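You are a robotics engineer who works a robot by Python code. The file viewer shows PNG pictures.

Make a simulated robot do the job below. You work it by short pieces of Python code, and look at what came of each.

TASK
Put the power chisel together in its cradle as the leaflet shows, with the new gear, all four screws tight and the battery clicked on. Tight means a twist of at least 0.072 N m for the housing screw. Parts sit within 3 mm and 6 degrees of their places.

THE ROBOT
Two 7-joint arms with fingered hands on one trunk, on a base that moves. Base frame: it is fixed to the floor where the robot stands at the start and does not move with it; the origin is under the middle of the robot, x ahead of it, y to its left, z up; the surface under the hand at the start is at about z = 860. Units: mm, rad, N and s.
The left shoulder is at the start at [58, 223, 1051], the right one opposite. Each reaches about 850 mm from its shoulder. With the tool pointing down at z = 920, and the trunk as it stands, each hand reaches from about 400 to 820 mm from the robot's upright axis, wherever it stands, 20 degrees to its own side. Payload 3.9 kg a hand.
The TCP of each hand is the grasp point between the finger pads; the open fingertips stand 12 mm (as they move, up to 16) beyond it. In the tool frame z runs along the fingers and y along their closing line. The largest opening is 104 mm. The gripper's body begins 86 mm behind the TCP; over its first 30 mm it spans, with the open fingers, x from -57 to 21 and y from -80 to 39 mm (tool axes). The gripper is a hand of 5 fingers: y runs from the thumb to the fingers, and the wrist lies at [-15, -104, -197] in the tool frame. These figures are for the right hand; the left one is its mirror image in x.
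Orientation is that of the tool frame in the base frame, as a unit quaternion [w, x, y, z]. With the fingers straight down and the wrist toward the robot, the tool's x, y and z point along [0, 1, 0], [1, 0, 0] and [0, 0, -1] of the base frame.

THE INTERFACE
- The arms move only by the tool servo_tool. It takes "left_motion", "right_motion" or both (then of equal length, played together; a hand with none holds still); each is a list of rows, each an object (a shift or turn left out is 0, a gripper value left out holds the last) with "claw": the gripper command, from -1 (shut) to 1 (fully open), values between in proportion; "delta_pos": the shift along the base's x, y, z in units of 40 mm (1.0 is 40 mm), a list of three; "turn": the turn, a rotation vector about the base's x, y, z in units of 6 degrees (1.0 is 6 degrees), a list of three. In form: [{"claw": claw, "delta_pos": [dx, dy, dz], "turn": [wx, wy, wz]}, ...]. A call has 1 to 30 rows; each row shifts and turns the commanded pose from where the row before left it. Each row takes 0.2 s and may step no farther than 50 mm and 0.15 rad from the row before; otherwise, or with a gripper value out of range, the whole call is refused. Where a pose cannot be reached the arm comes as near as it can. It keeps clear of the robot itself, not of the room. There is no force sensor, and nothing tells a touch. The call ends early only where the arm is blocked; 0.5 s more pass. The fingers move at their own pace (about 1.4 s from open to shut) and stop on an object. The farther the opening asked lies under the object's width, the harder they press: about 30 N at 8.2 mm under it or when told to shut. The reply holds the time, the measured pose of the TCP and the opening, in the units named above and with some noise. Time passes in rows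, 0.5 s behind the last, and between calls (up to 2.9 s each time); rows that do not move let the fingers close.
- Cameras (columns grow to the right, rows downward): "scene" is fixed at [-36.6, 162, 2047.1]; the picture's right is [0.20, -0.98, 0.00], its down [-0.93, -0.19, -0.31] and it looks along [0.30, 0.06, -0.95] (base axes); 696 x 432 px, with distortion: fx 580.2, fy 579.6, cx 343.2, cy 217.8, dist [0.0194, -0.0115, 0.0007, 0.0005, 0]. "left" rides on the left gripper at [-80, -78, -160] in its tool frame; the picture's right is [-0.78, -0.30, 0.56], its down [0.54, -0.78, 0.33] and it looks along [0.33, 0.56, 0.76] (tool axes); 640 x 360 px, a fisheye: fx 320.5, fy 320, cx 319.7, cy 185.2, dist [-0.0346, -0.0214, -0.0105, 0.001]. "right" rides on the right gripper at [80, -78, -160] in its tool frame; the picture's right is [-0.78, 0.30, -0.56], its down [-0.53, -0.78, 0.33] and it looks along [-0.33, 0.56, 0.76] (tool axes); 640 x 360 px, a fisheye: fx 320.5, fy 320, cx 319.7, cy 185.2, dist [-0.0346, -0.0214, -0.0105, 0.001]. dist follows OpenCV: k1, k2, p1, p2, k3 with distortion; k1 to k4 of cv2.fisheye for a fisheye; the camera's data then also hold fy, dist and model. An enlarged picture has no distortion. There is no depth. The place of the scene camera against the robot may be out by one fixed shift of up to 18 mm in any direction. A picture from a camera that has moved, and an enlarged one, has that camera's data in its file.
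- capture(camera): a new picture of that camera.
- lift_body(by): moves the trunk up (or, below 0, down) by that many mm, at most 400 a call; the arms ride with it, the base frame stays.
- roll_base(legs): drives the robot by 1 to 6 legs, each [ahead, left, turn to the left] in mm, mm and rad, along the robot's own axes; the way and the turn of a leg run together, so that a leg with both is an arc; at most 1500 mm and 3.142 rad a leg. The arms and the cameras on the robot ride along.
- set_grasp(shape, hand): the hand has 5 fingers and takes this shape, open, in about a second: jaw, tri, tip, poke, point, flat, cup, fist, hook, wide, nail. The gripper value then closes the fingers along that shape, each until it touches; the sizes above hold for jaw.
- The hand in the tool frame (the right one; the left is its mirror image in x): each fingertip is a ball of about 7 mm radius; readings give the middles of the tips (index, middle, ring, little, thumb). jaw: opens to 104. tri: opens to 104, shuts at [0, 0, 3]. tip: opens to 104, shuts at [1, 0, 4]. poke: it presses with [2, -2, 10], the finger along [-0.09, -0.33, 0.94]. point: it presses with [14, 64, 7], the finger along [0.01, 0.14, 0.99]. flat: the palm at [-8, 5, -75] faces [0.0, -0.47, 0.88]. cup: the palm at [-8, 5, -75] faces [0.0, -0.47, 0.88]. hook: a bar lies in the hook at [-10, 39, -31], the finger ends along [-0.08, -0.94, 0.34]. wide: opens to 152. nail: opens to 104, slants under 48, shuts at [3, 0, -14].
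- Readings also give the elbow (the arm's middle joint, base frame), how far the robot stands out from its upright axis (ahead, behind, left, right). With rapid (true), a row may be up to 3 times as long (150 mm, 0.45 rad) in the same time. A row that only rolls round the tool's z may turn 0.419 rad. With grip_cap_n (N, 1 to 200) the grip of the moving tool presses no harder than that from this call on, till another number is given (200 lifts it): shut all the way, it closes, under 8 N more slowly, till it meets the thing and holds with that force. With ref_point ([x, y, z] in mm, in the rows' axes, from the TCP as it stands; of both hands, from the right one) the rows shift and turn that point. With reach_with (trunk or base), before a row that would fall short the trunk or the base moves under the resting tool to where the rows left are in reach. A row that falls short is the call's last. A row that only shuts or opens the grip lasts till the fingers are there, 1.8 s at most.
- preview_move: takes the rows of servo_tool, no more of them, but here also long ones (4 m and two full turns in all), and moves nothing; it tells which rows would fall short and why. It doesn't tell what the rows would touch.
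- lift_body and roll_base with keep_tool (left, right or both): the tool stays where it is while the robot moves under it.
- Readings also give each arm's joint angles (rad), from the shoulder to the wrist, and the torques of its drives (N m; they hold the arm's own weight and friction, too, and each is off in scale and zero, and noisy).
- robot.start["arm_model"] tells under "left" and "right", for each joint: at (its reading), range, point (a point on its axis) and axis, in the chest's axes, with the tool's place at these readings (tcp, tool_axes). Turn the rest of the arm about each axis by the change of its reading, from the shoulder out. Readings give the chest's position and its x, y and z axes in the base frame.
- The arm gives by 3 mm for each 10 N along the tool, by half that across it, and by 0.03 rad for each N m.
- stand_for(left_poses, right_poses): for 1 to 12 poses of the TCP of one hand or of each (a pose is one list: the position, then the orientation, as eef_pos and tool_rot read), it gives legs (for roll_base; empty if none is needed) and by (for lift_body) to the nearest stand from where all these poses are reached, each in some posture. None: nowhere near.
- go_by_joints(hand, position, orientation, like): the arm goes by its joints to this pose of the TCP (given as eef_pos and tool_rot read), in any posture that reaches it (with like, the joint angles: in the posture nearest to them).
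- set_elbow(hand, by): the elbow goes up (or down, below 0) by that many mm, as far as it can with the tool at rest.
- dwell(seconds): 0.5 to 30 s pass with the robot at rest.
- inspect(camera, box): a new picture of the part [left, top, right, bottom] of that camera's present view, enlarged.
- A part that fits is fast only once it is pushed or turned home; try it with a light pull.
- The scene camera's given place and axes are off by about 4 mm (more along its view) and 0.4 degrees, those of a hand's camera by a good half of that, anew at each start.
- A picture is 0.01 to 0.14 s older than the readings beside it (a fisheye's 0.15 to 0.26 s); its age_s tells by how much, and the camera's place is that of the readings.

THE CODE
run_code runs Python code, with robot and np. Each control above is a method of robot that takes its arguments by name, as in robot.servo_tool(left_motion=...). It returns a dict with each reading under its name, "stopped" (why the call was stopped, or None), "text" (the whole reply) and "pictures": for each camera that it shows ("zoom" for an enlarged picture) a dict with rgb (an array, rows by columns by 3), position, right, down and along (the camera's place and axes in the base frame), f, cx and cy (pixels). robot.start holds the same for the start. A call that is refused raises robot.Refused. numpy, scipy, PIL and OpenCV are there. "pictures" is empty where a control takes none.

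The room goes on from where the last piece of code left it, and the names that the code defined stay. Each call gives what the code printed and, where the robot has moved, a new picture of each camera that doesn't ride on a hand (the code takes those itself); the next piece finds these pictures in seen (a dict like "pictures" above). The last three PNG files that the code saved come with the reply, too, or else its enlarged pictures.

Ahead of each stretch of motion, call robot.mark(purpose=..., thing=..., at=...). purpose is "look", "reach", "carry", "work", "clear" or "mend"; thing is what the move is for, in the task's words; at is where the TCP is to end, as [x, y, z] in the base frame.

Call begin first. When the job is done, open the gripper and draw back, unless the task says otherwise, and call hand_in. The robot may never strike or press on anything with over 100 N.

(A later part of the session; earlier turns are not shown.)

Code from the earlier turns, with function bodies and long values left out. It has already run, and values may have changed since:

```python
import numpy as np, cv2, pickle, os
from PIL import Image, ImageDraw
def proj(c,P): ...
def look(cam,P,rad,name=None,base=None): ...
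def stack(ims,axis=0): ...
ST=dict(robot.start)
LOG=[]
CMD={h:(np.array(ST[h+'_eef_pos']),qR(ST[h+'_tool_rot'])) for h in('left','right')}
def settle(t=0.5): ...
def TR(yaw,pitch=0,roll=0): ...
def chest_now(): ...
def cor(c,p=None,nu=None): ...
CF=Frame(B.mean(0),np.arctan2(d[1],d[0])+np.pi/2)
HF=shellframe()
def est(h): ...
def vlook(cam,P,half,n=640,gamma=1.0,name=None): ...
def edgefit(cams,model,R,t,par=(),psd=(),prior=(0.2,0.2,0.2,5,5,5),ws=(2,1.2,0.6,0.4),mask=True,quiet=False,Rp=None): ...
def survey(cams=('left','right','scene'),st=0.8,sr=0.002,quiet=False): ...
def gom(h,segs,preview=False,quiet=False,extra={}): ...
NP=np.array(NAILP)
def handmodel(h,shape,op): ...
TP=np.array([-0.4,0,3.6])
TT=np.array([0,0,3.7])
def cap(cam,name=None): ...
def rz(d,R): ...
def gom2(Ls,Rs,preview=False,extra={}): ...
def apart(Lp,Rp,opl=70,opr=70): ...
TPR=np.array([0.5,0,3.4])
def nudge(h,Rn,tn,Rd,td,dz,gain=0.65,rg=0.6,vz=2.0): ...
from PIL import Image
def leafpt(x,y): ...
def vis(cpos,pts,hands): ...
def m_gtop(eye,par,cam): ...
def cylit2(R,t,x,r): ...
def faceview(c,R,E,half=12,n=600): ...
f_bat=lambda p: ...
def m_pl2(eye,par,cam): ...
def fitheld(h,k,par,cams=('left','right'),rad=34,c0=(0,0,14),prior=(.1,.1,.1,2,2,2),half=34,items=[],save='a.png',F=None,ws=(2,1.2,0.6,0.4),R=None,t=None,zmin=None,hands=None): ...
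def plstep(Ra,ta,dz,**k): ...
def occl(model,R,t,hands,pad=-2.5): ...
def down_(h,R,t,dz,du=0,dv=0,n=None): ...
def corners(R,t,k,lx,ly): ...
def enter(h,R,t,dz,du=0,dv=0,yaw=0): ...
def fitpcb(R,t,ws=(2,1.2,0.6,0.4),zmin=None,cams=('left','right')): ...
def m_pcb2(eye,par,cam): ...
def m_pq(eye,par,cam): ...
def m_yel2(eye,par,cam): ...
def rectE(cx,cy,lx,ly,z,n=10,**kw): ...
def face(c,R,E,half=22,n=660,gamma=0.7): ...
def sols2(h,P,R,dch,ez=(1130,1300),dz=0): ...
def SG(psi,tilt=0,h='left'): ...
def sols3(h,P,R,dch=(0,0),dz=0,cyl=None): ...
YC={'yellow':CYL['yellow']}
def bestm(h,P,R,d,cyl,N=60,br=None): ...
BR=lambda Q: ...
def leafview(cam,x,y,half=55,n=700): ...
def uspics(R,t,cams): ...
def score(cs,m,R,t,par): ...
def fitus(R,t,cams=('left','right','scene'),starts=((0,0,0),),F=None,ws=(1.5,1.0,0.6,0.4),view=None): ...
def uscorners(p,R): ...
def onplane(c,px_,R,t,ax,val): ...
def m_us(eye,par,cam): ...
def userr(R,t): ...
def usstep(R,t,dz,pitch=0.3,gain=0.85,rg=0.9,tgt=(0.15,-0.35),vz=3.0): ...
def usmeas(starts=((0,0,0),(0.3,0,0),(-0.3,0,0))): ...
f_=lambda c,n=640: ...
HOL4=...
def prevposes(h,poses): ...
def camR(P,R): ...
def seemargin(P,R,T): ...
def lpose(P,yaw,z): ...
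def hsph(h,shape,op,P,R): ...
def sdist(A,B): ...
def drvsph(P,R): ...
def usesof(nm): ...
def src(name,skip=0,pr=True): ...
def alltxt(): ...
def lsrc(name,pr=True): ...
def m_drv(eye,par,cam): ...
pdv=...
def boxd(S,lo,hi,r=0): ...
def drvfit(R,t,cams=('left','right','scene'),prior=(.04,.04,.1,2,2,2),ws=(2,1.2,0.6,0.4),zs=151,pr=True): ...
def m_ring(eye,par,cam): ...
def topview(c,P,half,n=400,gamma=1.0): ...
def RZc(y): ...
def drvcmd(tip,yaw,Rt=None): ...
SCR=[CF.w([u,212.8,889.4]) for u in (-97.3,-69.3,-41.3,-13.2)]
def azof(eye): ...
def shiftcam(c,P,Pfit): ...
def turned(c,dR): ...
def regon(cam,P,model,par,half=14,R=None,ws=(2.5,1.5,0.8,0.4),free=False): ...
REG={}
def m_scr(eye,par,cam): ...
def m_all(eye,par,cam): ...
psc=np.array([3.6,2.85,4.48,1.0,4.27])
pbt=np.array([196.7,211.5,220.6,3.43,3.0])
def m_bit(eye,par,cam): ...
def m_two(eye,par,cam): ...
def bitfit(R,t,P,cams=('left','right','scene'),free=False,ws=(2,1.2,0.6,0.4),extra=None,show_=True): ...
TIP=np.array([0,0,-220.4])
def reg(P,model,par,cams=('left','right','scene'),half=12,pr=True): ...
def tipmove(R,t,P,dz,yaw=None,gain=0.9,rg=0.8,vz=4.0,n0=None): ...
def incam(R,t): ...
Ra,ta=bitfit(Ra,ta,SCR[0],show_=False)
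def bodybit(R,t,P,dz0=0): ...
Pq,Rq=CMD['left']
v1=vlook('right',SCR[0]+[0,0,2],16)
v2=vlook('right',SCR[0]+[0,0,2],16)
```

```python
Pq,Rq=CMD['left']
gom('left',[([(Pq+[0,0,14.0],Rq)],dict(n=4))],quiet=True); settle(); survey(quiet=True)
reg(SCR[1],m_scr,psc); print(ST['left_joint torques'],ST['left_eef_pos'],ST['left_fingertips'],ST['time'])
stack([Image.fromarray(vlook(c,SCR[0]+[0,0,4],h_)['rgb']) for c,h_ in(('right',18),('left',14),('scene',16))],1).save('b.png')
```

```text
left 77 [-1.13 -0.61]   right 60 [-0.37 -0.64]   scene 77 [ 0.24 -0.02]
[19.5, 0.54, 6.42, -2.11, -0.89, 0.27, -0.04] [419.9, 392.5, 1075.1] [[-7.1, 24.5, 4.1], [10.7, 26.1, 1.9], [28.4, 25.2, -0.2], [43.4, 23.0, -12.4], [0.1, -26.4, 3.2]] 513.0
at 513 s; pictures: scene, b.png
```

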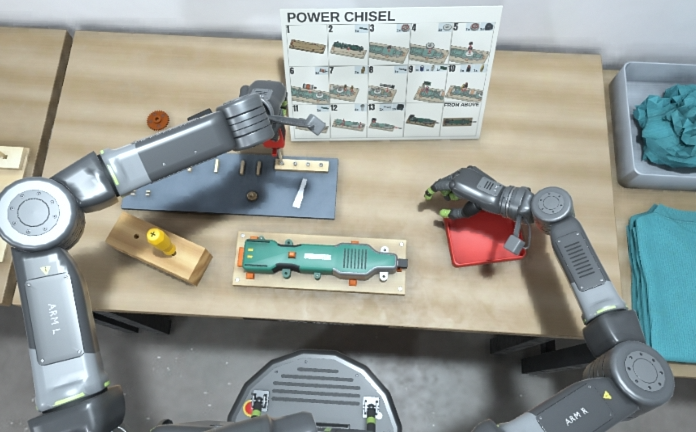

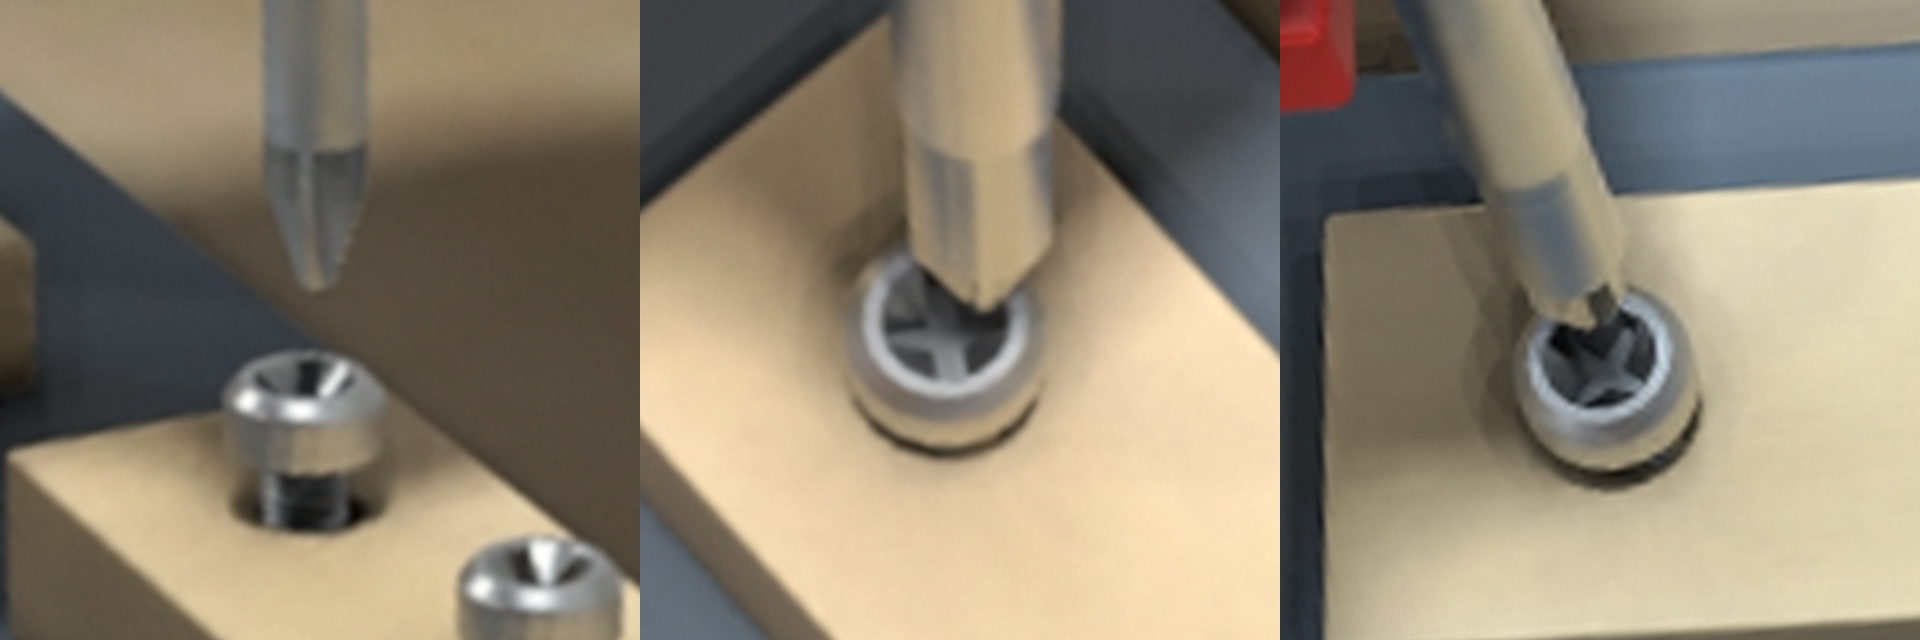

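```python
cS1=cor(look('scene',HF.w([0,0,905]),62)); cS2=cor(look('scene',HF.w([190,0,905]),62))
def gridview(c,F,P,half,z,n=900,step=10):
    g=np.linspace(-half,half,n); G=F.w([P[0],P[1],z])+g[None,:,None]*F.R[:,0]-g[:,None,None]*F.R[:,1]; uv=proj(c,G).astype(np.float32)
    I=Image.fromarray(cv2.remap(c['rgb'],uv[...,0],uv[...,1],cv2.INTER_CUBIC)); d=ImageDraw.Draw(I); k=n/2/half
    for x in np.arange(np.ceil((P[0]-half)/step)*step,P[0]+half,step):
        for y in np.arange(np.ceil((P[1]-half)/step)*step,P[1]+half,step):
            a_,b_=n/2+(x-P[0])*k,n/2-(y-P[1])*k; d.ellipse([a_-1.5,b_-1.5,a_+1.5,b_+1.5],fill=(255,0,255))
        d.text((n/2+(x-P[0])*k-8,2),'%d'%x,fill=(255,255,0))
    for y in np.arange(np.ceil((P[1]-half)/step)*step,P[1]+half,step): d.text((2,n/2-(y-P[1])*k-5),'%d'%y,fill=(255,255,0))
    return I
stack([gridview(cS1,HF,(0,0),50,892),gridview(cS2,HF,(185,0),50,892)],1).save('a.png')
stack([Image.fromarray(vlook('right',HF.w([0,0,905]),48,n=900)['rgb']),Image.fromarray(vlook('right',HF.w([190,0,905]),48,n=900)['rgb'])],1).save('b.png')
print(TP,TPR,TT,NP)
```

```text
[-0.4  0.   3.6] [0.5 0.  3.4] [0.  0.  3.7] [ -2.    0.5 -14.4]
at 513 s; pictures: a.png, b.png
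```

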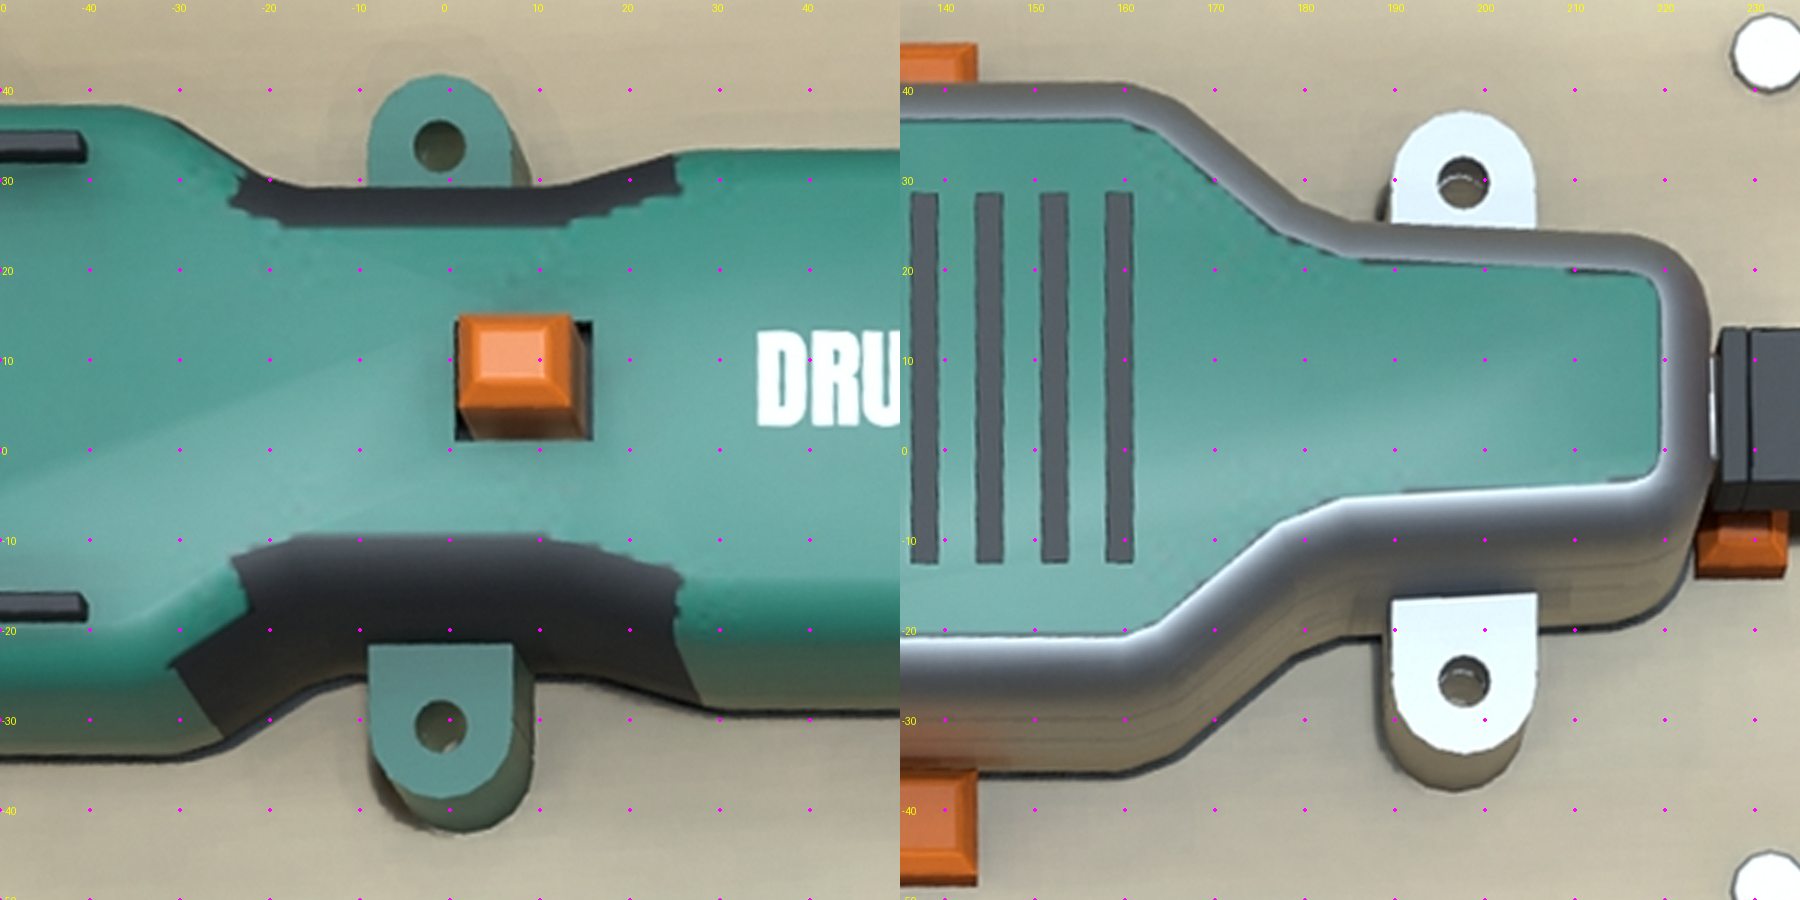

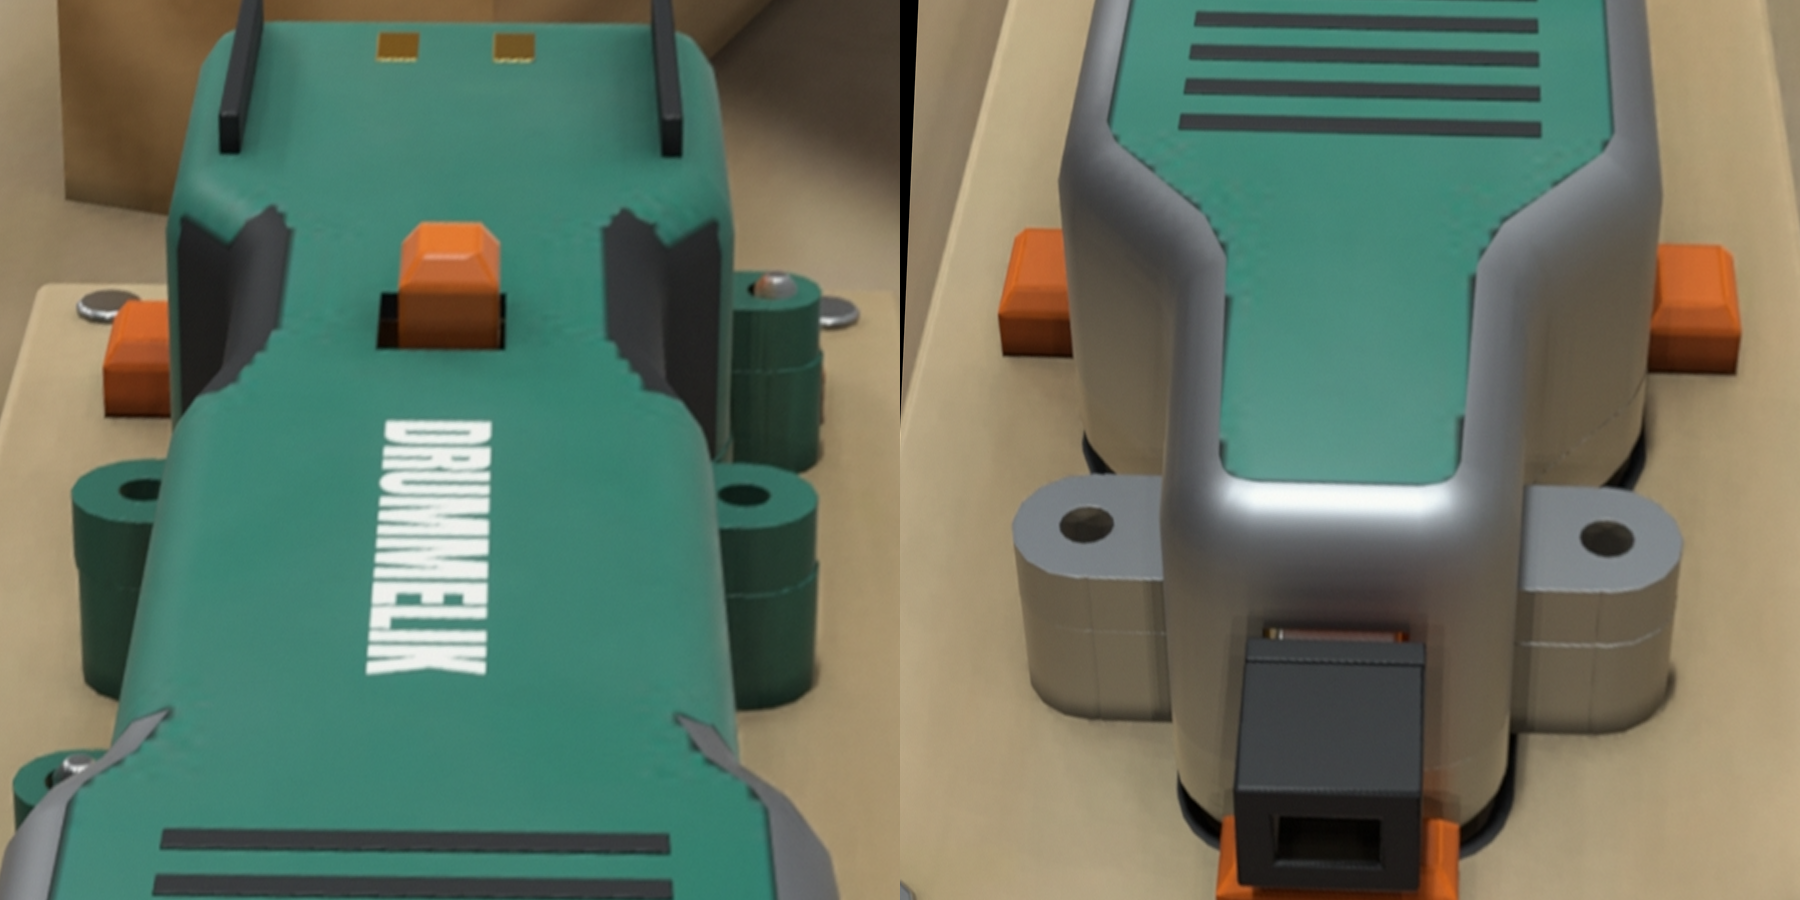

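```python
WX=np.array([[-86,31.7],[-32,31.7],[-27,29.7],[-17,23.7],[-12,22.6],[15,22.6],[23,24.6],[30,26.6],[82,26.6],[100,33.9],[160,33.9],[165,31.7],[177,21.7],[184,18.7],[197,18.1],[214,17.2],[222.6,14]])
_xs=np.arange(-86,222.7,0.5); _ws=np.interp(_xs,WX[:,0],WX[:,1]); OUT=np.r_[np.c_[_xs,_ws],np.c_[_xs,-_ws],np.c_[np.full(57,222.6),np.linspace(-14,14,57)],np.c_[np.full(127,-86),np.linspace(-31.7,31.7,127)]]
from scipy.spatial import cKDTree
_kd=cKDTree(OUT)
def shelld(P):
    """distance of points from the closed shell (walls, rounded top, knob)"""
    q=HF.l(P); d2=_kd.query(q[...,:2])[0]; ins=(np.abs(q[...,1])<np.interp(q[...,0],WX[:,0],WX[:,1]))&(q[...,0]>-86)&(q[...,0]<222.6); d2=np.where(ins,-d2,d2)
    a_=d2+6; b_=q[...,2]-919.2; d=np.hypot(np.maximum(a_,0),np.maximum(b_,0))+np.minimum(np.maximum(a_,b_),0)-6
    k=np.linalg.norm(np.maximum(np.abs(q-[12,0,925])-[6.5,5.5,8.6],0),axis=-1); return np.minimum(d,k)
def rpose(H,yaw,roll,z):
    R=TR(yaw,0,roll); return np.r_[H[:2],z]-R@TPR,R
for k,yaws,rl in(('hf',(86,90,94),20),('nf',(80,85,90),20),('hn',(86,90,94),-20),('nn',(90,95,100),-20)):
    for y in yaws:
        out=[]
        for z in(924,915,910.5):
            P,R=rpose(HOL4[k],y,rl,z); S=hsph('right','tip',13,P,R); d=shelld(S[:,:3])-S[:,3]; out.append('%.1f'%d.min())
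        print(k,y,out,sols3('right',P,R) if y==yaws[1] else '')
for k,rl in((0,20),(3,20),(0,-20),(3,-20)):
    for y in(65,90): P,R=rpose(SCR[k],y,rl,888.5); print('scr',k,y,rl,sols3('right',P,R))
print(ST['right_joint angles'])
```

```text
hf 86 ['1.9', '1.1', '1.1'] 
hf 90 ['1.4', '0.6', '0.6'] m 0.68 clr 157 elbow [ 275.  -65. 1150.] q [ 1.3  0.3 -1.6  1.2  2.  -1.1 -0.7]
hf 94 ['0.5', '-0.3', '-0.3'] 
nf 80 ['1.2', '0.4', '0.4'] 
nf 85 ['1.6', '0.9', '0.9'] m 0.82 clr 207 elbow [ 417. -126. 1194.] q [ 1.4  0.8 -1.7  1.5 -0.9  1.1  2.2]
nf 90 ['0.6', '-0.2', '-0.2'] 
hn 86 ['1.3', '0.6', '0.5'] 
hn 90 ['2.0', '1.1', '1.1'] m 0.45 clr 146 elbow [ 312.  -60. 1232.] q [ 1.5  0.4 -2.1  2.1  0.6 -0.6  0.5]
hn 94 ['1.1', '0.2', '0.2'] 
nn 90 ['1.3', '0.7', '0.7'] 
nn 95 ['1.6', '0.7', '0.7'] m 0.35 clr 305 elbow [ 402. -305.  996.] q [ 0.2  0.7 -0.3  2.2 -2.   1.4  2.1]
nn 100 ['0.5', '-0.5', '-0.5'] 
scr 0 65 20 none
scr 0 90 20 none
scr 3 65 20 none
scr 3 90 20 none
scr 0 65 -20 m 0.49 clr 61 elbow [ 211.  -59. 1145.] q [ 1.3  0.1 -1.6  1.   1.  -0.7 -0.1]
scr 0 90 -20 m 0.48 clr 68 elbow [ 209.  -58. 1147.] q [ 1.3  0.1 -1.5  0.9  1.7 -0.7 -1.1]
scr 3 65 -20 m 0.71 clr 52 elbow [ 284.  -60. 1175.] q [ 1.4  0.3 -1.8  1.2  1.1 -0.6 -0.1]
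scr 3 90 -20 m 0.70 clr 65 elbow [ 282.  -67. 1150.] q [ 1.3  0.3 -1.5  1.   1.7 -0.7 -1.1]
[0.984, 1.058, -1.241, 1.367, 2.545, -0.873, -1.155]
at 513 s; pictures: none, as the robot has not moved
```

```python
for k,y,sg in(('hf',87,1),('nf',84,1),('hn',90,-1),('nn',93,-1)):
    for rl in(0,8,14,20,28):
        out=[]
        for z in(915,910.5):
            P,R=rpose(HOL4[k],y,sg*rl,z); S,idx=handmodel('right','tip',13); Sw=hsph('right','tip',13,P,R); d=shelld(Sw[:,:3])-Sw[:,3]
            out.append(' '.join('%.1f'%d[m_].min() for m_ in((idx==0)&(S[:,2]>-2),(idx==4)&(S[:,2]>-2),(idx==0)&(S[:,2]<=-6),(idx==4)&(S[:,2]<=-6),(idx!=0)&(idx!=4))))
        print(k,sg*rl,out)
for k in(0,3):
    for y,rl in((0,15),(25,15),(45,15),(60,15),(60,-15),(0,0),(60,0),(90,0)): P,R=rpose(SCR[k],y,rl,888.5); print('scr',k,y,rl,sols3('right',P,R))
c=cap('right'); Pe,Re_=est('right'); Image.fromarray(vlook('right',Pe+Re_@[0,0,-10],45,n=900)['rgb']).save('a.png'); Image.fromarray(vlook('scene',Pe+Re_@[0,0,-10],50,n=900)['rgb']).save('b.png')
```

```text
hf 0 ['-0.0 0.8 0.2 1.7 20.3', '-0.0 0.8 -1.2 0.0 16.5']
hf 8 ['0.6 1.2 1.3 3.1 21.6', '0.6 1.2 0.1 1.6 18.1']
hf 14 ['1.1 1.3 2.2 4.0 22.5', '1.1 1.3 1.0 2.7 19.4']
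hf 20 ['1.2 1.3 3.0 4.9 23.4', '1.2 1.3 1.9 3.8 20.6']
hf 28 ['1.2 1.3 3.9 6.1 24.6', '1.2 1.3 3.1 5.1 22.2']
nf 0 ['0.2 1.0 0.2 2.3 19.0', '0.2 1.0 -1.3 0.7 15.0']
nf 8 ['0.8 1.3 1.3 3.8 19.7', '0.8 1.3 0.0 2.3 16.1']
nf 14 ['1.2 1.4 2.1 4.8 20.3', '1.2 1.4 0.9 3.5 16.9']
nf 20 ['1.1 1.4 2.8 5.8 20.9', '1.1 1.4 1.8 4.7 17.8']
nf 28 ['1.1 1.4 3.7 7.0 21.6', '1.1 1.4 2.9 6.1 19.1']
hn 0 ['0.1 0.6 0.2 1.6 15.7', '0.1 0.6 -1.2 -0.1 11.2']
hn -8 ['0.7 1.0 1.3 3.0 16.8', '0.7 1.0 0.0 1.5 12.3']
hn -14 ['1.2 1.0 2.0 4.1 17.5', '1.2 1.0 0.9 2.7 13.0']
hn -20 ['1.4 1.1 2.7 5.0 18.2', '1.4 1.1 1.8 3.8 13.9']
hn -28 ['1.4 1.2 3.6 6.3 19.2', '1.4 1.2 2.9 5.2 15.2']
nn 0 ['0.4 0.8 0.2 2.2 15.7', '0.3 0.8 -1.3 0.6 11.2']
nn -8 ['0.9 1.0 1.2 3.7 16.7', '0.9 1.0 -0.0 2.2 12.2']
nn -14 ['1.3 1.1 1.9 4.8 17.2', '1.3 1.1 0.8 3.5 12.7']
nn -20 ['1.4 1.2 2.6 5.8 17.6', '1.4 1.2 1.6 4.6 13.2']
nn -28 ['1.3 1.2 3.4 7.1 18.1', '1.3 1.2 2.6 6.1 13.9']
scr 0 0 15 m 0.49 clr 27 elbow [ 213.  -58. 1148.] q [ 1.3  0.1 -1.6  1.1  0.8 -0.9  1.4]
scr 0 25 15 m 0.51 clr 19 elbow [ 220.  -57. 1154.] q [ 1.3  0.1 -1.6  0.9  1.3 -0.6  0.6]
scr 0 45 15 m 0.39 clr 21 elbow [ 180.  -70. 1118.] q [ 1.1 -0.  -1.1  0.7  1.4 -0.9 -0.3]
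scr 0 60 15 none
scr 0 60 -15 m 0.47 clr 54 elbow [ 205.  -57. 1152.] q [ 1.3  0.1 -1.6  1.   1.1 -0.7 -0. ]
scr 0 0 0 m 0.34 clr 29 elbow [ 163.  -63. 1142.] q [ 1.2 -0.1 -1.5  0.9  0.7 -1.1  1.2]
scr 0 60 0 m 0.41 clr 41 elbow [ 187.  -56. 1156.] q [ 1.3  0.  -1.6  0.7  1.6 -0.8 -0.4]
scr 0 90 0 none
scr 3 0 15 m 0.72 clr 33 elbow [ 287.  -63. 1167.] q [ 1.3  0.3 -1.7  1.3  0.8 -0.8  1.4]
scr 3 25 15 m 0.36 clr 25 elbow [ 184. -137. 1020.] q [ 0.7 -0.  -0.3  1.1  0.5 -1.2 -0. ]
scr 3 45 15 m 0.54 clr 23 elbow [ 233.  -90. 1082.] q [ 1.   0.1 -0.8  0.9  1.2 -1.1 -0.3]
scr 3 60 15 m 0.47 clr 25 elbow [ 214.  -54. 1162.] q [ 1.3  0.1 -1.6  0.5 -0.9  1.   2.3]
scr 3 60 -15 m 0.69 clr 47 elbow [ 279.  -59. 1177.] q [ 1.4  0.3 -1.7  1.2  1.2 -0.6 -0. ]
scr 3 0 0 m 0.58 clr 35 elbow [ 242.  -77. 1107.] q [ 1.1  0.2 -1.3  1.2  0.5 -1.2  1.1]
scr 3 60 0 m 0.54 clr 36 elbow [ 233.  -90. 1081.] q [ 1.   0.1 -0.9  0.9  1.1 -1.1 -0.6]
scr 3 90 0 m 0.23 clr 49 elbow [ 148.  -64. 1146.] q [ 1.2 -0.2 -0.1  0.3  0.7 -1.4 -1.5]
at 513 s; pictures: a.png, b.png
```

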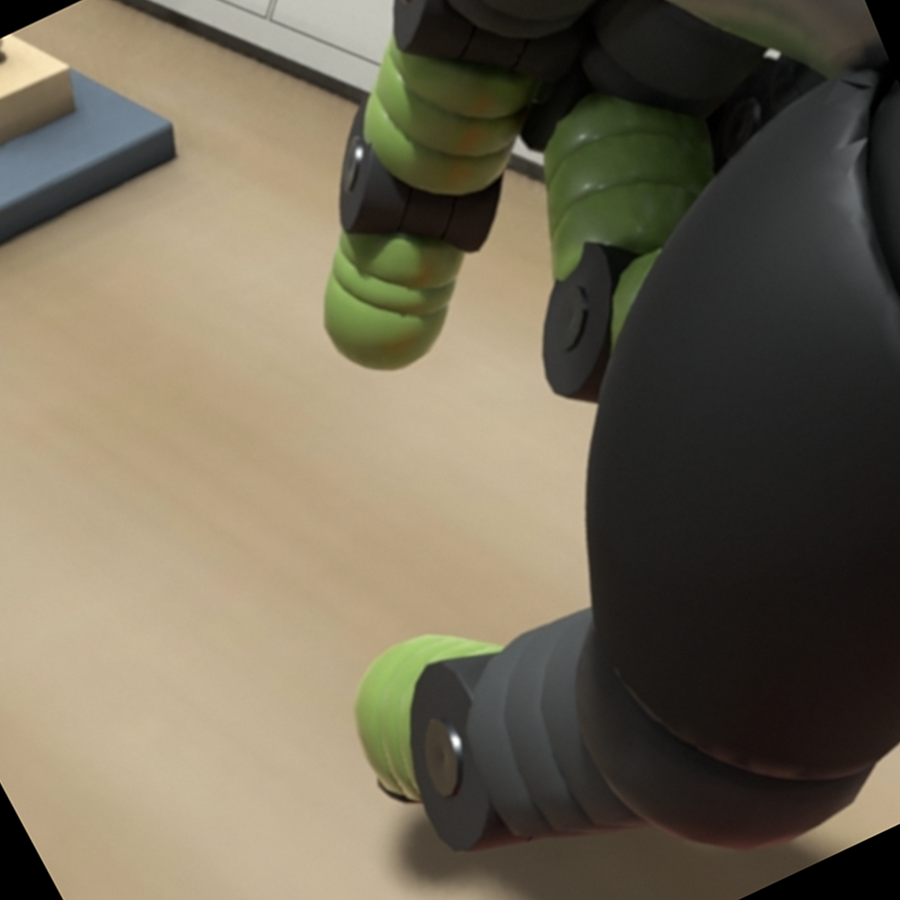

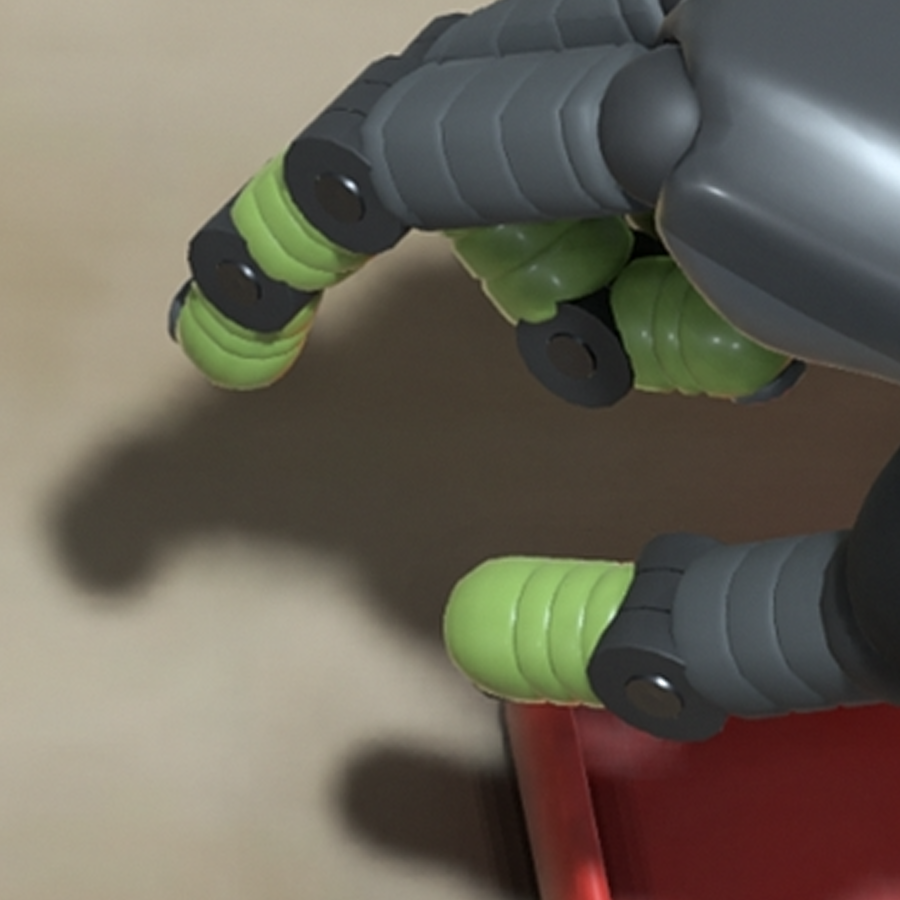

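```python
ML=np.array([[-0.78,-0.30,0.56],[0.54,-0.78,0.33],[0.33,0.56,0.76]]).T; CLp=np.array([-80,-78,-160.])
LSPH=np.r_[handmodel('left','jaw',38)[0],[[11,-1,z,29] for z in range(-25,55,10)],[[11,0,z,15] for z in(70,80)],[[11,-25,72,8]],[[10,2,z,4] for z in range(90,180,6)]]
def occm(c,T,S):
    """least distance (mm) of the sight lines from spheres"""
    D=T-c; L=np.linalg.norm(D,axis=1); D=D/L[:,None]; tt=np.clip(D@(S[:,:3]-c).T,0,L[:,None]); ok=np.linalg.norm(S[:,:3]-c,axis=1)>S[:,3]+5
    return (np.linalg.norm(c+tt[...,None]*D[:,None]-S[None,:,:3],axis=2)-S[:,3])[:,ok].min(1)
def shellm(c,T):
    D=c-T; D/=np.linalg.norm(D,axis=1)[:,None]; Q=T[:,None]+D[:,None]*np.arange(2,90,3.)[None,:,None]; return shelld(Q).min(1)
def fovm(c,A,T):
    D=T-c; D/=np.linalg.norm(D,axis=1)[:,None]; q=D@A; th=np.arccos(np.clip(q[:,2],-1,1)); s_=th/np.maximum(1e-9,np.hypot(q[:,0],q[:,1]))
    return np.minimum(52-np.abs(np.degrees(q[:,0]*s_)),30-np.abs(np.degrees(q[:,1]*s_)))
PLACE={'hf':(87,16),'nf':(84,16),'hn':(90,-16),'nn':(93,-16)}
def scene_sets(keys,picks):
    out=[]
    for k in keys: P,R=rpose(HOL4[k],*PLACE[k],921); out.append((hsph('right','tip',9,P,R),np.array([HOL4[k],HOL4[k]+[0,0,3]]),True))
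    for i,y,rl in picks: P,R=rpose(SCR[i],y,rl,888.5); out.append((hsph('right','tip',13,P,R),np.array([SCR[i]-[0,0,6]]),False))
    return out
def campos_scan(sets,us,vs,zs):
    for z in zs:
        print('z',z)
        for v in vs:
            row=[]
            for u in us:
                c=CF.w([u,v,z]); row.append('/'.join('%3.0f'%min(occm(c,T,S).min(),shellm(c,T).min() if sh else 99) for S,T,sh in sets))
            print('  v %4d '%v+'   '.join(row))
setsF=scene_sets(('hf','nf'),((0,10,16),(1,10,16)))
campos_scan(setsF,(-460,-380,-300,-220),(260,200,140,80),(1130,1200,1250))
```

```text
z 1130
  v  260   5/  6/  6/  6     5/  5/  5/  6     5/  5/  5/  5    -0/  5/  5/  5
  v  200   4/  4/  6/  6     3/  5/  6/  6     3/  4/  6/  6    -1/  3/  6/  6
  v  140   3/  1/  7/  7     1/  2/  7/  7     0/  3/  6/  6    -6/  2/  5/  6
  v   80   2/ -3/  6/  6    -0/ -2/  6/  6    -2/ -1/  5/  5    -5/  1/  4/  4
z 1200
  v  260   3/  4/  6/  6     3/  4/  5/  5     3/  3/  5/  5    -8/  3/  5/  5
  v  200   2/  3/  6/  6     1/  3/  6/  6    -2/  2/  6/  6    -2/  1/  6/  6
  v  140   0/  1/  7/  7    -1/  2/  6/  6    -2/  1/  6/  6    -8/ -1/  5/  6
  v   80  -1/ -3/  6/  6    -3/ -1/  6/  6    -5/  0/  5/  5    -9/ -2/  4/  5
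z 1250
  v  260   2/  3/  6/  6     2/  2/  5/  5     1/  2/  5/  5    -7/  2/  5/  5
  v  200   1/  2/  6/  6     0/  1/  6/  6    -6/  1/  6/  6    -5/ -0/  6/  6
  v  140  -1/  2/  7/  7    -2/  1/  6/  6    -3/ -1/  6/  6    -6/ -2/  5/  6
  v   80  -2/ -2/  6/  6    -4/  0/  6/  6    -6/ -1/  5/  5    -8/ -3/  4/  5
at 513 s; pictures: none, as the robot has not moved
```

```python
TF=np.concatenate([T for S,T,sh in setsF]+[np.array([HOL4['hf']+[0,0,30],HOL4['nf']+[0,0,30],SCR[3]])])
RALL=np.concatenate([S[::3] for S,T,sh in setsF])
def leftsearch(T,RALL,box,yaws,N=20000,seed=1):
    rng_=np.random.default_rng(seed); cand=[]
    for i in range(N):
        cp=CF.w([rng_.uniform(*box[0]),rng_.uniform(*box[1]),rng_.uniform(*box[2])]); yw,pt,rl=rng_.uniform(*yaws),rng_.uniform(-50,10),rng_.uniform(-50,30)
        R=TR(yw,pt,rl); P=cp-R@CLp; tip=P+R@[10,2,178]
        if tip[2]<925: continue
        fv=fovm(cp,R@ML,T).min()
        if fv<2: continue
        S=np.c_[P+LSPH[:,:3]@R.T,LSPH[:,3]]; oc=occm(cp,T,S).min()
        if oc<4: continue
        q=CF.l(S[:,:3]); dy=min((np.hypot(np.hypot(q[:,0]-x,q[:,1]-y)-r,np.maximum(q[:,2]-z,0))-S[:,3]).min() for x,y,r,z in((-291,-8,16,1056),(-279,298,40,901),(-330,5,70,931)))
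        dr=sdist(S[::2],RALL)
        if dy>25 and dr>55: cand.append((np.degrees(np.arccos(-R[2,2])),CF.l(cp),CF.l(P),CF.l(tip),(yw,pt,rl),fv,oc,dy,dr))
    cand.sort(key=lambda x:x[0]); return cand
cand=leftsearch(TF,RALL,((-430,-310),(200,260),(1120,1180)),(-130,-20)); print(len(cand))
for x in cand[:8]+cand[8:200:16]: print('tilt %.0f'%x[0],x[1].round(0),x[2].round(0),x[3].round(0),np.round(x[4],0),np.round(x[5:],0),sols3('left',CF.w(x[2]),TR(*x[4]),cyl=YC))
```

```text
138
tilt 29 [-427.  214. 1179.] [-261.  267. 1091.] [-178.  311.  939.] [-125.  -15.   25.] [ 7. 11. 69. 92.] none
tilt 29 [-375.  233. 1171.] [-216.  301. 1081.] [-128.  327.  928.] [-109.  -25.   14.] [  6.  11. 109.  72.] none
tilt 29 [-374.  209. 1174.] [-217.  284. 1087.] [-133.  324.  935.] [-111.  -22.   19.] [  5.  11. 107.  71.] none
tilt 29 [-400.  217. 1178.] [-240.  287. 1092.] [-157.  332.  941.] [-117.  -19.   23.] [ 4. 11. 91. 92.] none
tilt 30 [-427.  246. 1164.] [-264.  313. 1080.] [-178.  352.  929.] [-116.  -21.   21.] [  2.  11.  75. 119.] none
tilt 30 [-395.  216. 1178.] [-229.  276. 1093.] [-139.  306.  943.] [-116.  -24.   19.] [  9.  11. 104.  61.] none
tilt 30 [-406.  209. 1167.] [-248.  283. 1081.] [-158.  313.  930.] [-107.  -26.   15.] [ 7. 11. 82. 77.] none
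tilt 30 [-430.  203. 1176.] [-277.  293. 1094.] [-192.  340.  944.] [-107.  -24.   20.] [  3.  11.  68. 122.] none
tilt 31 [-419.  249. 1161.] [-246.  289. 1080.] [-152.  317.  931.] [-127.  -21.   23.] [ 7. 11. 87. 77.] none
tilt 34 [-427.  218. 1168.] [-283.  314. 1077.] [-185.  335.  930.] [-83. -34.  -0.] [  3.  11.  63. 112.] none
tilt 36 [-404.  256. 1139.] [-230.  316. 1073.] [-125.  348.  933.] [-119.  -28.   23.] [  4.  11. 108.  91.] none
tilt 38 [-429.  216. 1179.] [-267.  308. 1118.] [-163.  357.  982.] [-107.  -31.   22.] [  6.  11. 117. 123.] none
tilt 39 [-428.  203. 1139.] [-267.  290. 1072.] [-155.  316.  935.] [-96. -38.   9.] [ 7. 11. 84. 79.] none
tilt 40 [-412.  228. 1176.] [-272.  307. 1066.] [-162.  290.  926.] [-62. -32. -25.] [ 2. 11. 72. 67.] none
tilt 42 [-414.  256. 1127.] [-234.  317. 1080.] [-115.  350.  952.] [-120.  -33.   27.] [  6.  11. 118.  93.] none
tilt 44 [-425.  240. 1124.] [-246.  306. 1084.] [-122.  343.  961.] [-119.  -35.   28.] [  7.  11. 119.  90.] none
tilt 50 [-423.  245. 1127.] [-236.  296. 1103.] [-97. 310. 992.] [-121.  -45.   25.] [  7.  11. 141.  58.] none
at 513 s; pictures: none, as the robot has not moved
```

```python
o0,C0=chest_now(); SHL=o0+C0@np.array([38.9,220.6,1.0]); print(CF.l(SHL))
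def leftsearch2(sets,extra,box,yaws,N=30000,seed=1,tmax=40):
    rng_=np.random.default_rng(seed); cand=[]; T=np.concatenate([t for S,t,sh in sets]+[extra]); RALL=np.concatenate([S[::3] for S,t,sh in sets])
    for i in range(N):
        cp=CF.w([rng_.uniform(*box[0]),rng_.uniform(*box[1]),rng_.uniform(*box[2])]); yw,pt,rl=rng_.uniform(*yaws),rng_.uniform(-45,15),rng_.uniform(-45,40)
        R=TR(yw,pt,rl); P=cp-R@CLp; tip=P+R@[10,2,178]; tl=np.degrees(np.arccos(-R[2,2]))
        if tip[2]<915 or tl>tmax or not 330<np.linalg.norm(P+R@[15,-104,-197]-SHL)<545: continue
        fv=fovm(cp,R@ML,T).min()
        if fv<1: continue
        S=np.c_[P+LSPH[:,:3]@R.T,LSPH[:,3]]; oc=occm(cp,T,S).min()
        if oc<4: continue
        q=CF.l(S[:,:3]); dy=min((np.hypot(np.maximum(np.hypot(q[:,0]-x,q[:,1]-y)-r,0),np.maximum(q[:,2]-z,0))-S[:,3]).min() for x,y,r,z in((-291,-8,16,1056),(-279,298,40,901),(-330,5,70,931)))
        if dy<25: continue
        dr=sdist(S[::2],RALL)
        if dr<50: continue
        mg=[min(occm(cp,t,S_).min(),shellm(cp,t).min() if sh else 99) for S_,t,sh in sets]
        cand.append((min(mg),tl,CF.l(cp),CF.l(P),CF.l(tip),(yw,pt,rl),np.round(mg,1),np.round([fv,oc,dy,dr])))
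    cand.sort(key=lambda x:-x[0]); print(len(cand))
    for x in cand[:12]: print('tilt %.0f'%x[1],x[2].round(0),x[3].round(0),x[4].round(0),np.round(x[5],0),x[6],x[7],sols3('left',CF.w(x[3]),TR(*x[5]),cyl=YC))
    return cand
cand=leftsearch2(setsF,np.array([HOL4['hf']+[0,0,25],HOL4['nf']+[0,0,25]]),((-520,-250),(60,230),(1050,1220)),(-130,0),N=60000,tmax=50)
```

```text
[-241.24 -371.38 1251.47]
24
tilt 28 [-362.   98. 1191.] [-223.  176. 1079.] [-180.  259.  927.] [-126.    6.   28.] [-2.3 -0.   5.9  6. ] [ 8. 10. 69. 72.] m 0.74 clr 145 elbow [-449. -119. 1281.] q [ 1.7  0.7 -1.7  1.2 -0.8  1.3  1.1]
tilt 39 [-400.   75. 1185.] [-252.  187. 1124.] [-180.  281.  991.] [-113.  -12.   37.] [-1.6 -2.4  5.9  6. ] [  4.  11. 107.  88.] m 0.86 clr 157 elbow [-486. -154. 1272.] q [ 1.7  0.9 -1.7  1.2 -0.5  1.1  1. ]
tilt 39 [-394.   82. 1211.] [-248.  169. 1116.] [-198.  278.  984.] [-130.   14.   37.] [-2.5 -1.2  5.9  6. ] [  7.  10.  92. 102.] m 0.81 clr 137 elbow [-482. -153. 1297.] q [ 1.8  0.9 -1.8  1.4 -0.8  1.2  0.9]
tilt 45 [-362.  113. 1219.] [-290.  184. 1052.] [-173.  167.  919.] [-12.  -2. -45.] [-2.6  1.   6.   6.1] [  4.  11. 107.  79.] m 0.96 clr 129 elbow [-493. -190. 1144.] q [ 1.   0.9 -0.8  1.3  1.9 -1.   0. ]
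tilt 24 [-392.   60. 1199.] [-267.  169. 1096.] [-219.  234.  937.] [-102.  -11.   21.] [-2.5 -2.7  5.6  5.8] [  3.  11.  58. 112.] m 0.82 clr 149 elbow [-485. -153. 1271.] q [ 1.7  0.9 -1.7  1.2 -0.6  1.2  1.4]
tilt 43 [-388.   63. 1206.] [-311.  170. 1063.] [-197.  180.  926.] [-18. -17. -40.] [-2.8 -2.2  5.6  5.8] [  2.  11. 101. 101.] m 0.97 clr 122 elbow [-494. -219. 1108.] q [ 0.7  0.9 -0.5  1.3  1.9 -1.  -0.2]
tilt 39 [-376.   69. 1199.] [-226.  182. 1144.] [-138.  261. 1011.] [-107.  -24.   32.] [-2.9 -1.8  5.6  5.8] [  9.  11. 150.  53.] m 0.88 clr 154 elbow [-483. -150. 1268.] q [ 1.7  0.9 -1.7  1.2 -0.4  1.1  1.2]
tilt 35 [-357.  106. 1218.] [-215.  195. 1118.] [-168.  295.  978.] [-127.   10.   34.] [-2.9  0.9  5.9  6.1] [  4.  11. 103.  82.] m 0.79 clr 175 elbow [-448. -121. 1299.] q [ 1.8  0.7 -1.8  1.2 -0.8  1.2  1. ]
tilt 46 [-376.   70. 1153.] [-245.  211. 1120.] [-155.  309. 1002.] [-97. -32.  34.] [-1.2 -2.9  5.7  5.9] [  2.  11. 118.  86.] m 1.04 clr 119 elbow [-492. -161. 1225.] q [ 1.4  0.9 -1.5  1.2 -0.3  1.   1.2]
tilt 35 [-381.   70. 1161.] [-243.  180. 1078.] [-192.  279.  939.] [-114.   -2.   35.] [-1.3 -2.9  5.7  5.9] [ 2. 11. 59. 89.] m 0.91 clr 127 elbow [-486. -153. 1246.] q [ 1.5  0.9 -1.5  1.3 -0.8  1.1  1.2]
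tilt 32 [-364.   65. 1191.] [-228.  159. 1088.] [-188.  255.  943.] [-122.    7.   32.] [-3.  -2.1  5.5  5.7] [ 7. 10. 72. 82.] m 0.85 clr 131 elbow [-479. -147. 1282.] q [ 1.7  0.9 -1.7  1.4 -0.9  1.1  1.2]
tilt 25 [-380.   65. 1206.] [-247.  161. 1101.] [-202.  232.  943.] [-111.   -5.   24.] [-3.1 -1.9  5.6  5.8] [ 6. 10. 73. 97.] m 0.79 clr 146 elbow [-477. -145. 1284.] q [ 1.7  0.9 -1.8  1.2 -0.7  1.2  1.3]
at 513 s; pictures: none, as the robot has not moved
```

```python
exec(src('leftsearch2',pr=False).replace('<545','<612'))
cand=leftsearch2(setsF,np.array([HOL4['hf']+[0,0,25],HOL4['nf']+[0,0,25]]),((-500,-300),(110,230),(1080,1220)),(-135,0),N=90000,tmax=45)
```

```text
155
tilt 38 [-396.  149. 1146.] [-236.  217. 1058.] [-167.  310.  922.] [-134.    7.   37.] [1.3 2.3 6.6 6.7] [ 4. 10. 71. 80.] m 0.69 clr 157 elbow [-422.  -98. 1274.] q [ 1.7  0.6 -1.9  0.9 -0.6  1.3  0.6]
tilt 35 [-456.  144. 1170.] [-297.  213. 1080.] [-229.  301.  941.] [-132.    4.   35.] [1.3 1.2 6.7 6.8] [  6.  10.  40. 132.] m 0.51 clr 153 elbow [-427. -103. 1283.] q [ 1.7  0.7 -1.9  0.7 -0.5  1.5  0.6]
tilt 38 [-431.  144. 1166.] [-277.  219. 1071.] [-217.  318.  936.] [-133.   11.   36.] [1.1 1.5 6.6 6.7] [  4.  10.  41. 127.] m 0.66 clr 152 elbow [-435. -109. 1285.] q [ 1.7  0.7 -1.9  0.9 -0.6  1.3  0.6]
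tilt 42 [-392.  129. 1089.] [-230.  228. 1046.] [-129.  305.  920.] [-115.  -24.   36.] [2.8 1.  6.5 6.6] [ 2. 11. 85. 52.] m 0.61 clr 136 elbow [-410.  -91. 1228.] q [ 1.5  0.6 -1.9  0.6 -0.1  1.4  0.8]
tilt 40 [-399.  131. 1140.] [-239.  228. 1085.] [-151.  313.  956.] [-118.  -16.   37.] [1.1 1.  6.5 6.6] [  2.  11. 100.  76.] m 0.67 clr 160 elbow [-425. -100. 1261.] q [ 1.6  0.6 -1.9  0.8 -0.2  1.3  0.8]
tilt 39 [-463.  138. 1138.] [-297.  206. 1060.] [-218.  295.  928.] [-133.    3.   39.] [2.3 0.7 6.7 6.8] [  7.  10.  32. 118.] m 0.54 clr 138 elbow [-439. -110. 1266.] q [ 1.7  0.7 -1.9  0.8 -0.5  1.5  0.5]
tilt 37 [-476.  140. 1168.] [-318.  212. 1079.] [-251.  307.  943.] [-133.    7.   37.] [1.6 0.7 6.7 6.8] [  6.  10.  41. 153.] m 0.53 clr 148 elbow [-439. -111. 1284.] q [ 1.7  0.7 -1.9  0.8 -0.5  1.5  0.5]
tilt 31 [-403.  132. 1164.] [-243.  208. 1083.] [-160.  263.  935.] [-118.  -17.   26.] [0.4 1.2 6.5 6.6] [ 9. 11. 87. 55.] m 0.49 clr 175 elbow [-400.  -85. 1275.] q [ 1.7  0.6 -2.1  0.6 -0.1  1.5  0.9]
tilt 36 [-434.  134. 1183.] [-273.  219. 1114.] [-191.  296.  976.] [-121.  -11.   34.] [0.4 1.  6.6 6.6] [  6.  11.  87. 102.] m 0.49 clr 189 elbow [-415.  -95. 1288.] q [ 1.7  0.6 -2.   0.6 -0.2  1.5  0.8]
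tilt 40 [-407.  122. 1109.] [-248.  224. 1055.] [-157.  302.  924.] [-114.  -21.   34.] [2.2 0.4 6.5 6.6] [ 3. 11. 78. 68.] m 0.65 clr 146 elbow [-424.  -99. 1243.] q [ 1.6  0.6 -1.9  0.7 -0.1  1.4  0.8]
tilt 29 [-426.  125. 1157.] [-281.  220. 1068.] [-217.  292.  918.] [-113.  -11.   27.] [0.9 0.4 6.5 6.6] [  2.  11.  26. 115.] m 0.59 clr 176 elbow [-420.  -97. 1269.] q [ 1.7  0.6 -2.   0.7 -0.3  1.4  0.9]
tilt 40 [-425.  126. 1141.] [-259.  207. 1077.] [-174.  295.  948.] [-127.   -5.   40.] [1.4 0.3 6.5 6.6] [ 5. 11. 76. 81.] m 0.65 clr 155 elbow [-442. -113. 1271.] q [ 1.7  0.7 -1.9  0.9 -0.3  1.4  0.6]
at 513 s; pictures: none, as the robot has not moved
```

```python
for k in('nf','hf'):
    for y,rl in((-96,-16),(-96,-8),(-90,-16)):
        P,R=rpose(HOL4[k],y,rl,915)
        for d,dz in(((0,0),0),((-100,0),0),((-180,30),0),((-100,40),-80)): print(k,y,rl,d,dz,sols3('right',P,R,d,dz))
print(ST['stands out'])
```

```text
nf -96 -16 (0, 0) 0 m 0.33 clr 184 elbow [ 250.  -46. 1281.] q [ 1.7  0.2 -2.2  1.4 -1.3  1.7 -0.4]
nf -96 -16 (-100, 0) 0 m 0.32 clr 184 elbow [ 238.  -71. 1276.] q [ 1.7  0.5 -2.2  1.6 -1.5  1.7 -0.5]
nf -96 -16 (-180, 30) 0 m 0.31 clr 184 elbow [ 230.  -85. 1272.] q [ 1.7  0.7 -2.2  1.7  1.5 -1.7  2.6]
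nf -96 -16 (-100, 40) -80 m 0.25 clr 184 elbow [ 250.  -55. 1274.] q [ 2.   0.5 -2.3  1.8  1.8 -1.7  2.7]
nf -96 -8 (0, 0) 0 m 0.36 clr 209 elbow [ 262.  -48. 1282.] q [ 1.7  0.2 -2.2  1.6 -1.4  1.6 -0.3]
nf -96 -8 (-100, 0) 0 m 0.35 clr 209 elbow [ 251.  -78. 1276.] q [ 1.7  0.5 -2.2  1.7 -1.6  1.7 -0.4]
nf -96 -8 (-180, 30) 0 m 0.32 clr 209 elbow [ 240.  -94. 1278.] q [ 1.7  0.8 -2.2  1.8 -1.7  1.7 -0.4]
nf -96 -8 (-100, 40) -80 m 0.29 clr 209 elbow [ 269.  -61. 1262.] q [ 2.   0.6 -2.2  1.9 -1.5  1.7 -0.3]
nf -90 -16 (0, 0) 0 m 0.34 clr 190 elbow [ 251.  -47. 1281.] q [ 1.7  0.2 -2.2  1.5 -1.4  1.7 -0.5]
nf -90 -16 (-100, 0) 0 m 0.33 clr 190 elbow [ 237.  -71. 1281.] q [ 1.7  0.5 -2.2  1.6 -1.5  1.7 -0.6]
nf -90 -16 (-180, 30) 0 m 0.32 clr 190 elbow [ 231.  -86. 1275.] q [ 1.7  0.7 -2.2  1.8  1.4 -1.7  2.5]
nf -90 -16 (-100, 40) -80 m 0.26 clr 190 elbow [ 252.  -56. 1273.] q [ 2.   0.5 -2.3  1.9  1.8 -1.7  2.6]
hf -96 -16 (0, 0) 0 m 0.06 clr 104 elbow [  78.  -70. 1207.] q [ 1.5 -0.3 -2.   0.7  1.8 -1.9  2.7]
hf -96 -16 (-100, 0) 0 m 0.31 clr 104 elbow [  60.  -45. 1268.] q [ 1.7 -0.1 -2.2  1.2 -1.2  1.7 -0.4]
hf -96 -16 (-180, 30) 0 m 0.32 clr 104 elbow [  71.  -16. 1274.] q [ 1.7  0.2 -2.2  1.5 -1.3  1.7 -0.3]
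hf -96 -16 (-100, 40) -80 m 0.26 clr 104 elbow [  85.  -13. 1252.] q [ 1.9 -0.  -2.1  1.5 -1.1  1.8 -0.3]
hf -96 -8 (0, 0) 0 m 0.11 clr 90 elbow [  93.  -64. 1213.] q [ 1.5 -0.3 -2.   0.9 -1.5  1.9 -0.3]
hf -96 -8 (-100, 0) 0 m 0.34 clr 90 elbow [  69.  -45. 1276.] q [ 1.7 -0.1 -2.2  1.3 -1.3  1.7 -0.3]
hf -96 -8 (-180, 30) 0 m 0.33 clr 90 elbow [  67.  -17. 1292.] q [ 1.7  0.2 -2.2  1.6 -1.4  1.6 -0.2]
hf -96 -8 (-100, 40) -80 m 0.36 clr 90 elbow [  78.  -20. 1274.] q [ 1.9 -0.  -2.2  1.6 -1.1  1.6 -0.2]
hf -90 -16 (0, 0) 0 m 0.06 clr 95 elbow [  78.  -70. 1211.] q [ 1.5 -0.3 -2.   0.8 -1.4  1.9 -0.5]
hf -90 -16 (-100, 0) 0 m 0.31 clr 95 elbow [  58.  -46. 1272.] q [ 1.7 -0.1 -2.2  1.2 -1.2  1.7 -0.5]
hf -90 -16 (-180, 30) 0 m 0.32 clr 95 elbow [  70.  -16. 1275.] q [ 1.7  0.2 -2.2  1.6 -1.4  1.7 -0.4]
hf -90 -16 (-100, 40) -80 m 0.26 clr 95 elbow [  82.  -14. 1256.] q [ 1.9 -0.  -2.2  1.5 -1.1  1.7 -0.4]
[659.0, 322.0, 395.0, 569.0]
at 513 s; pictures: none, as the robot has not moved
```

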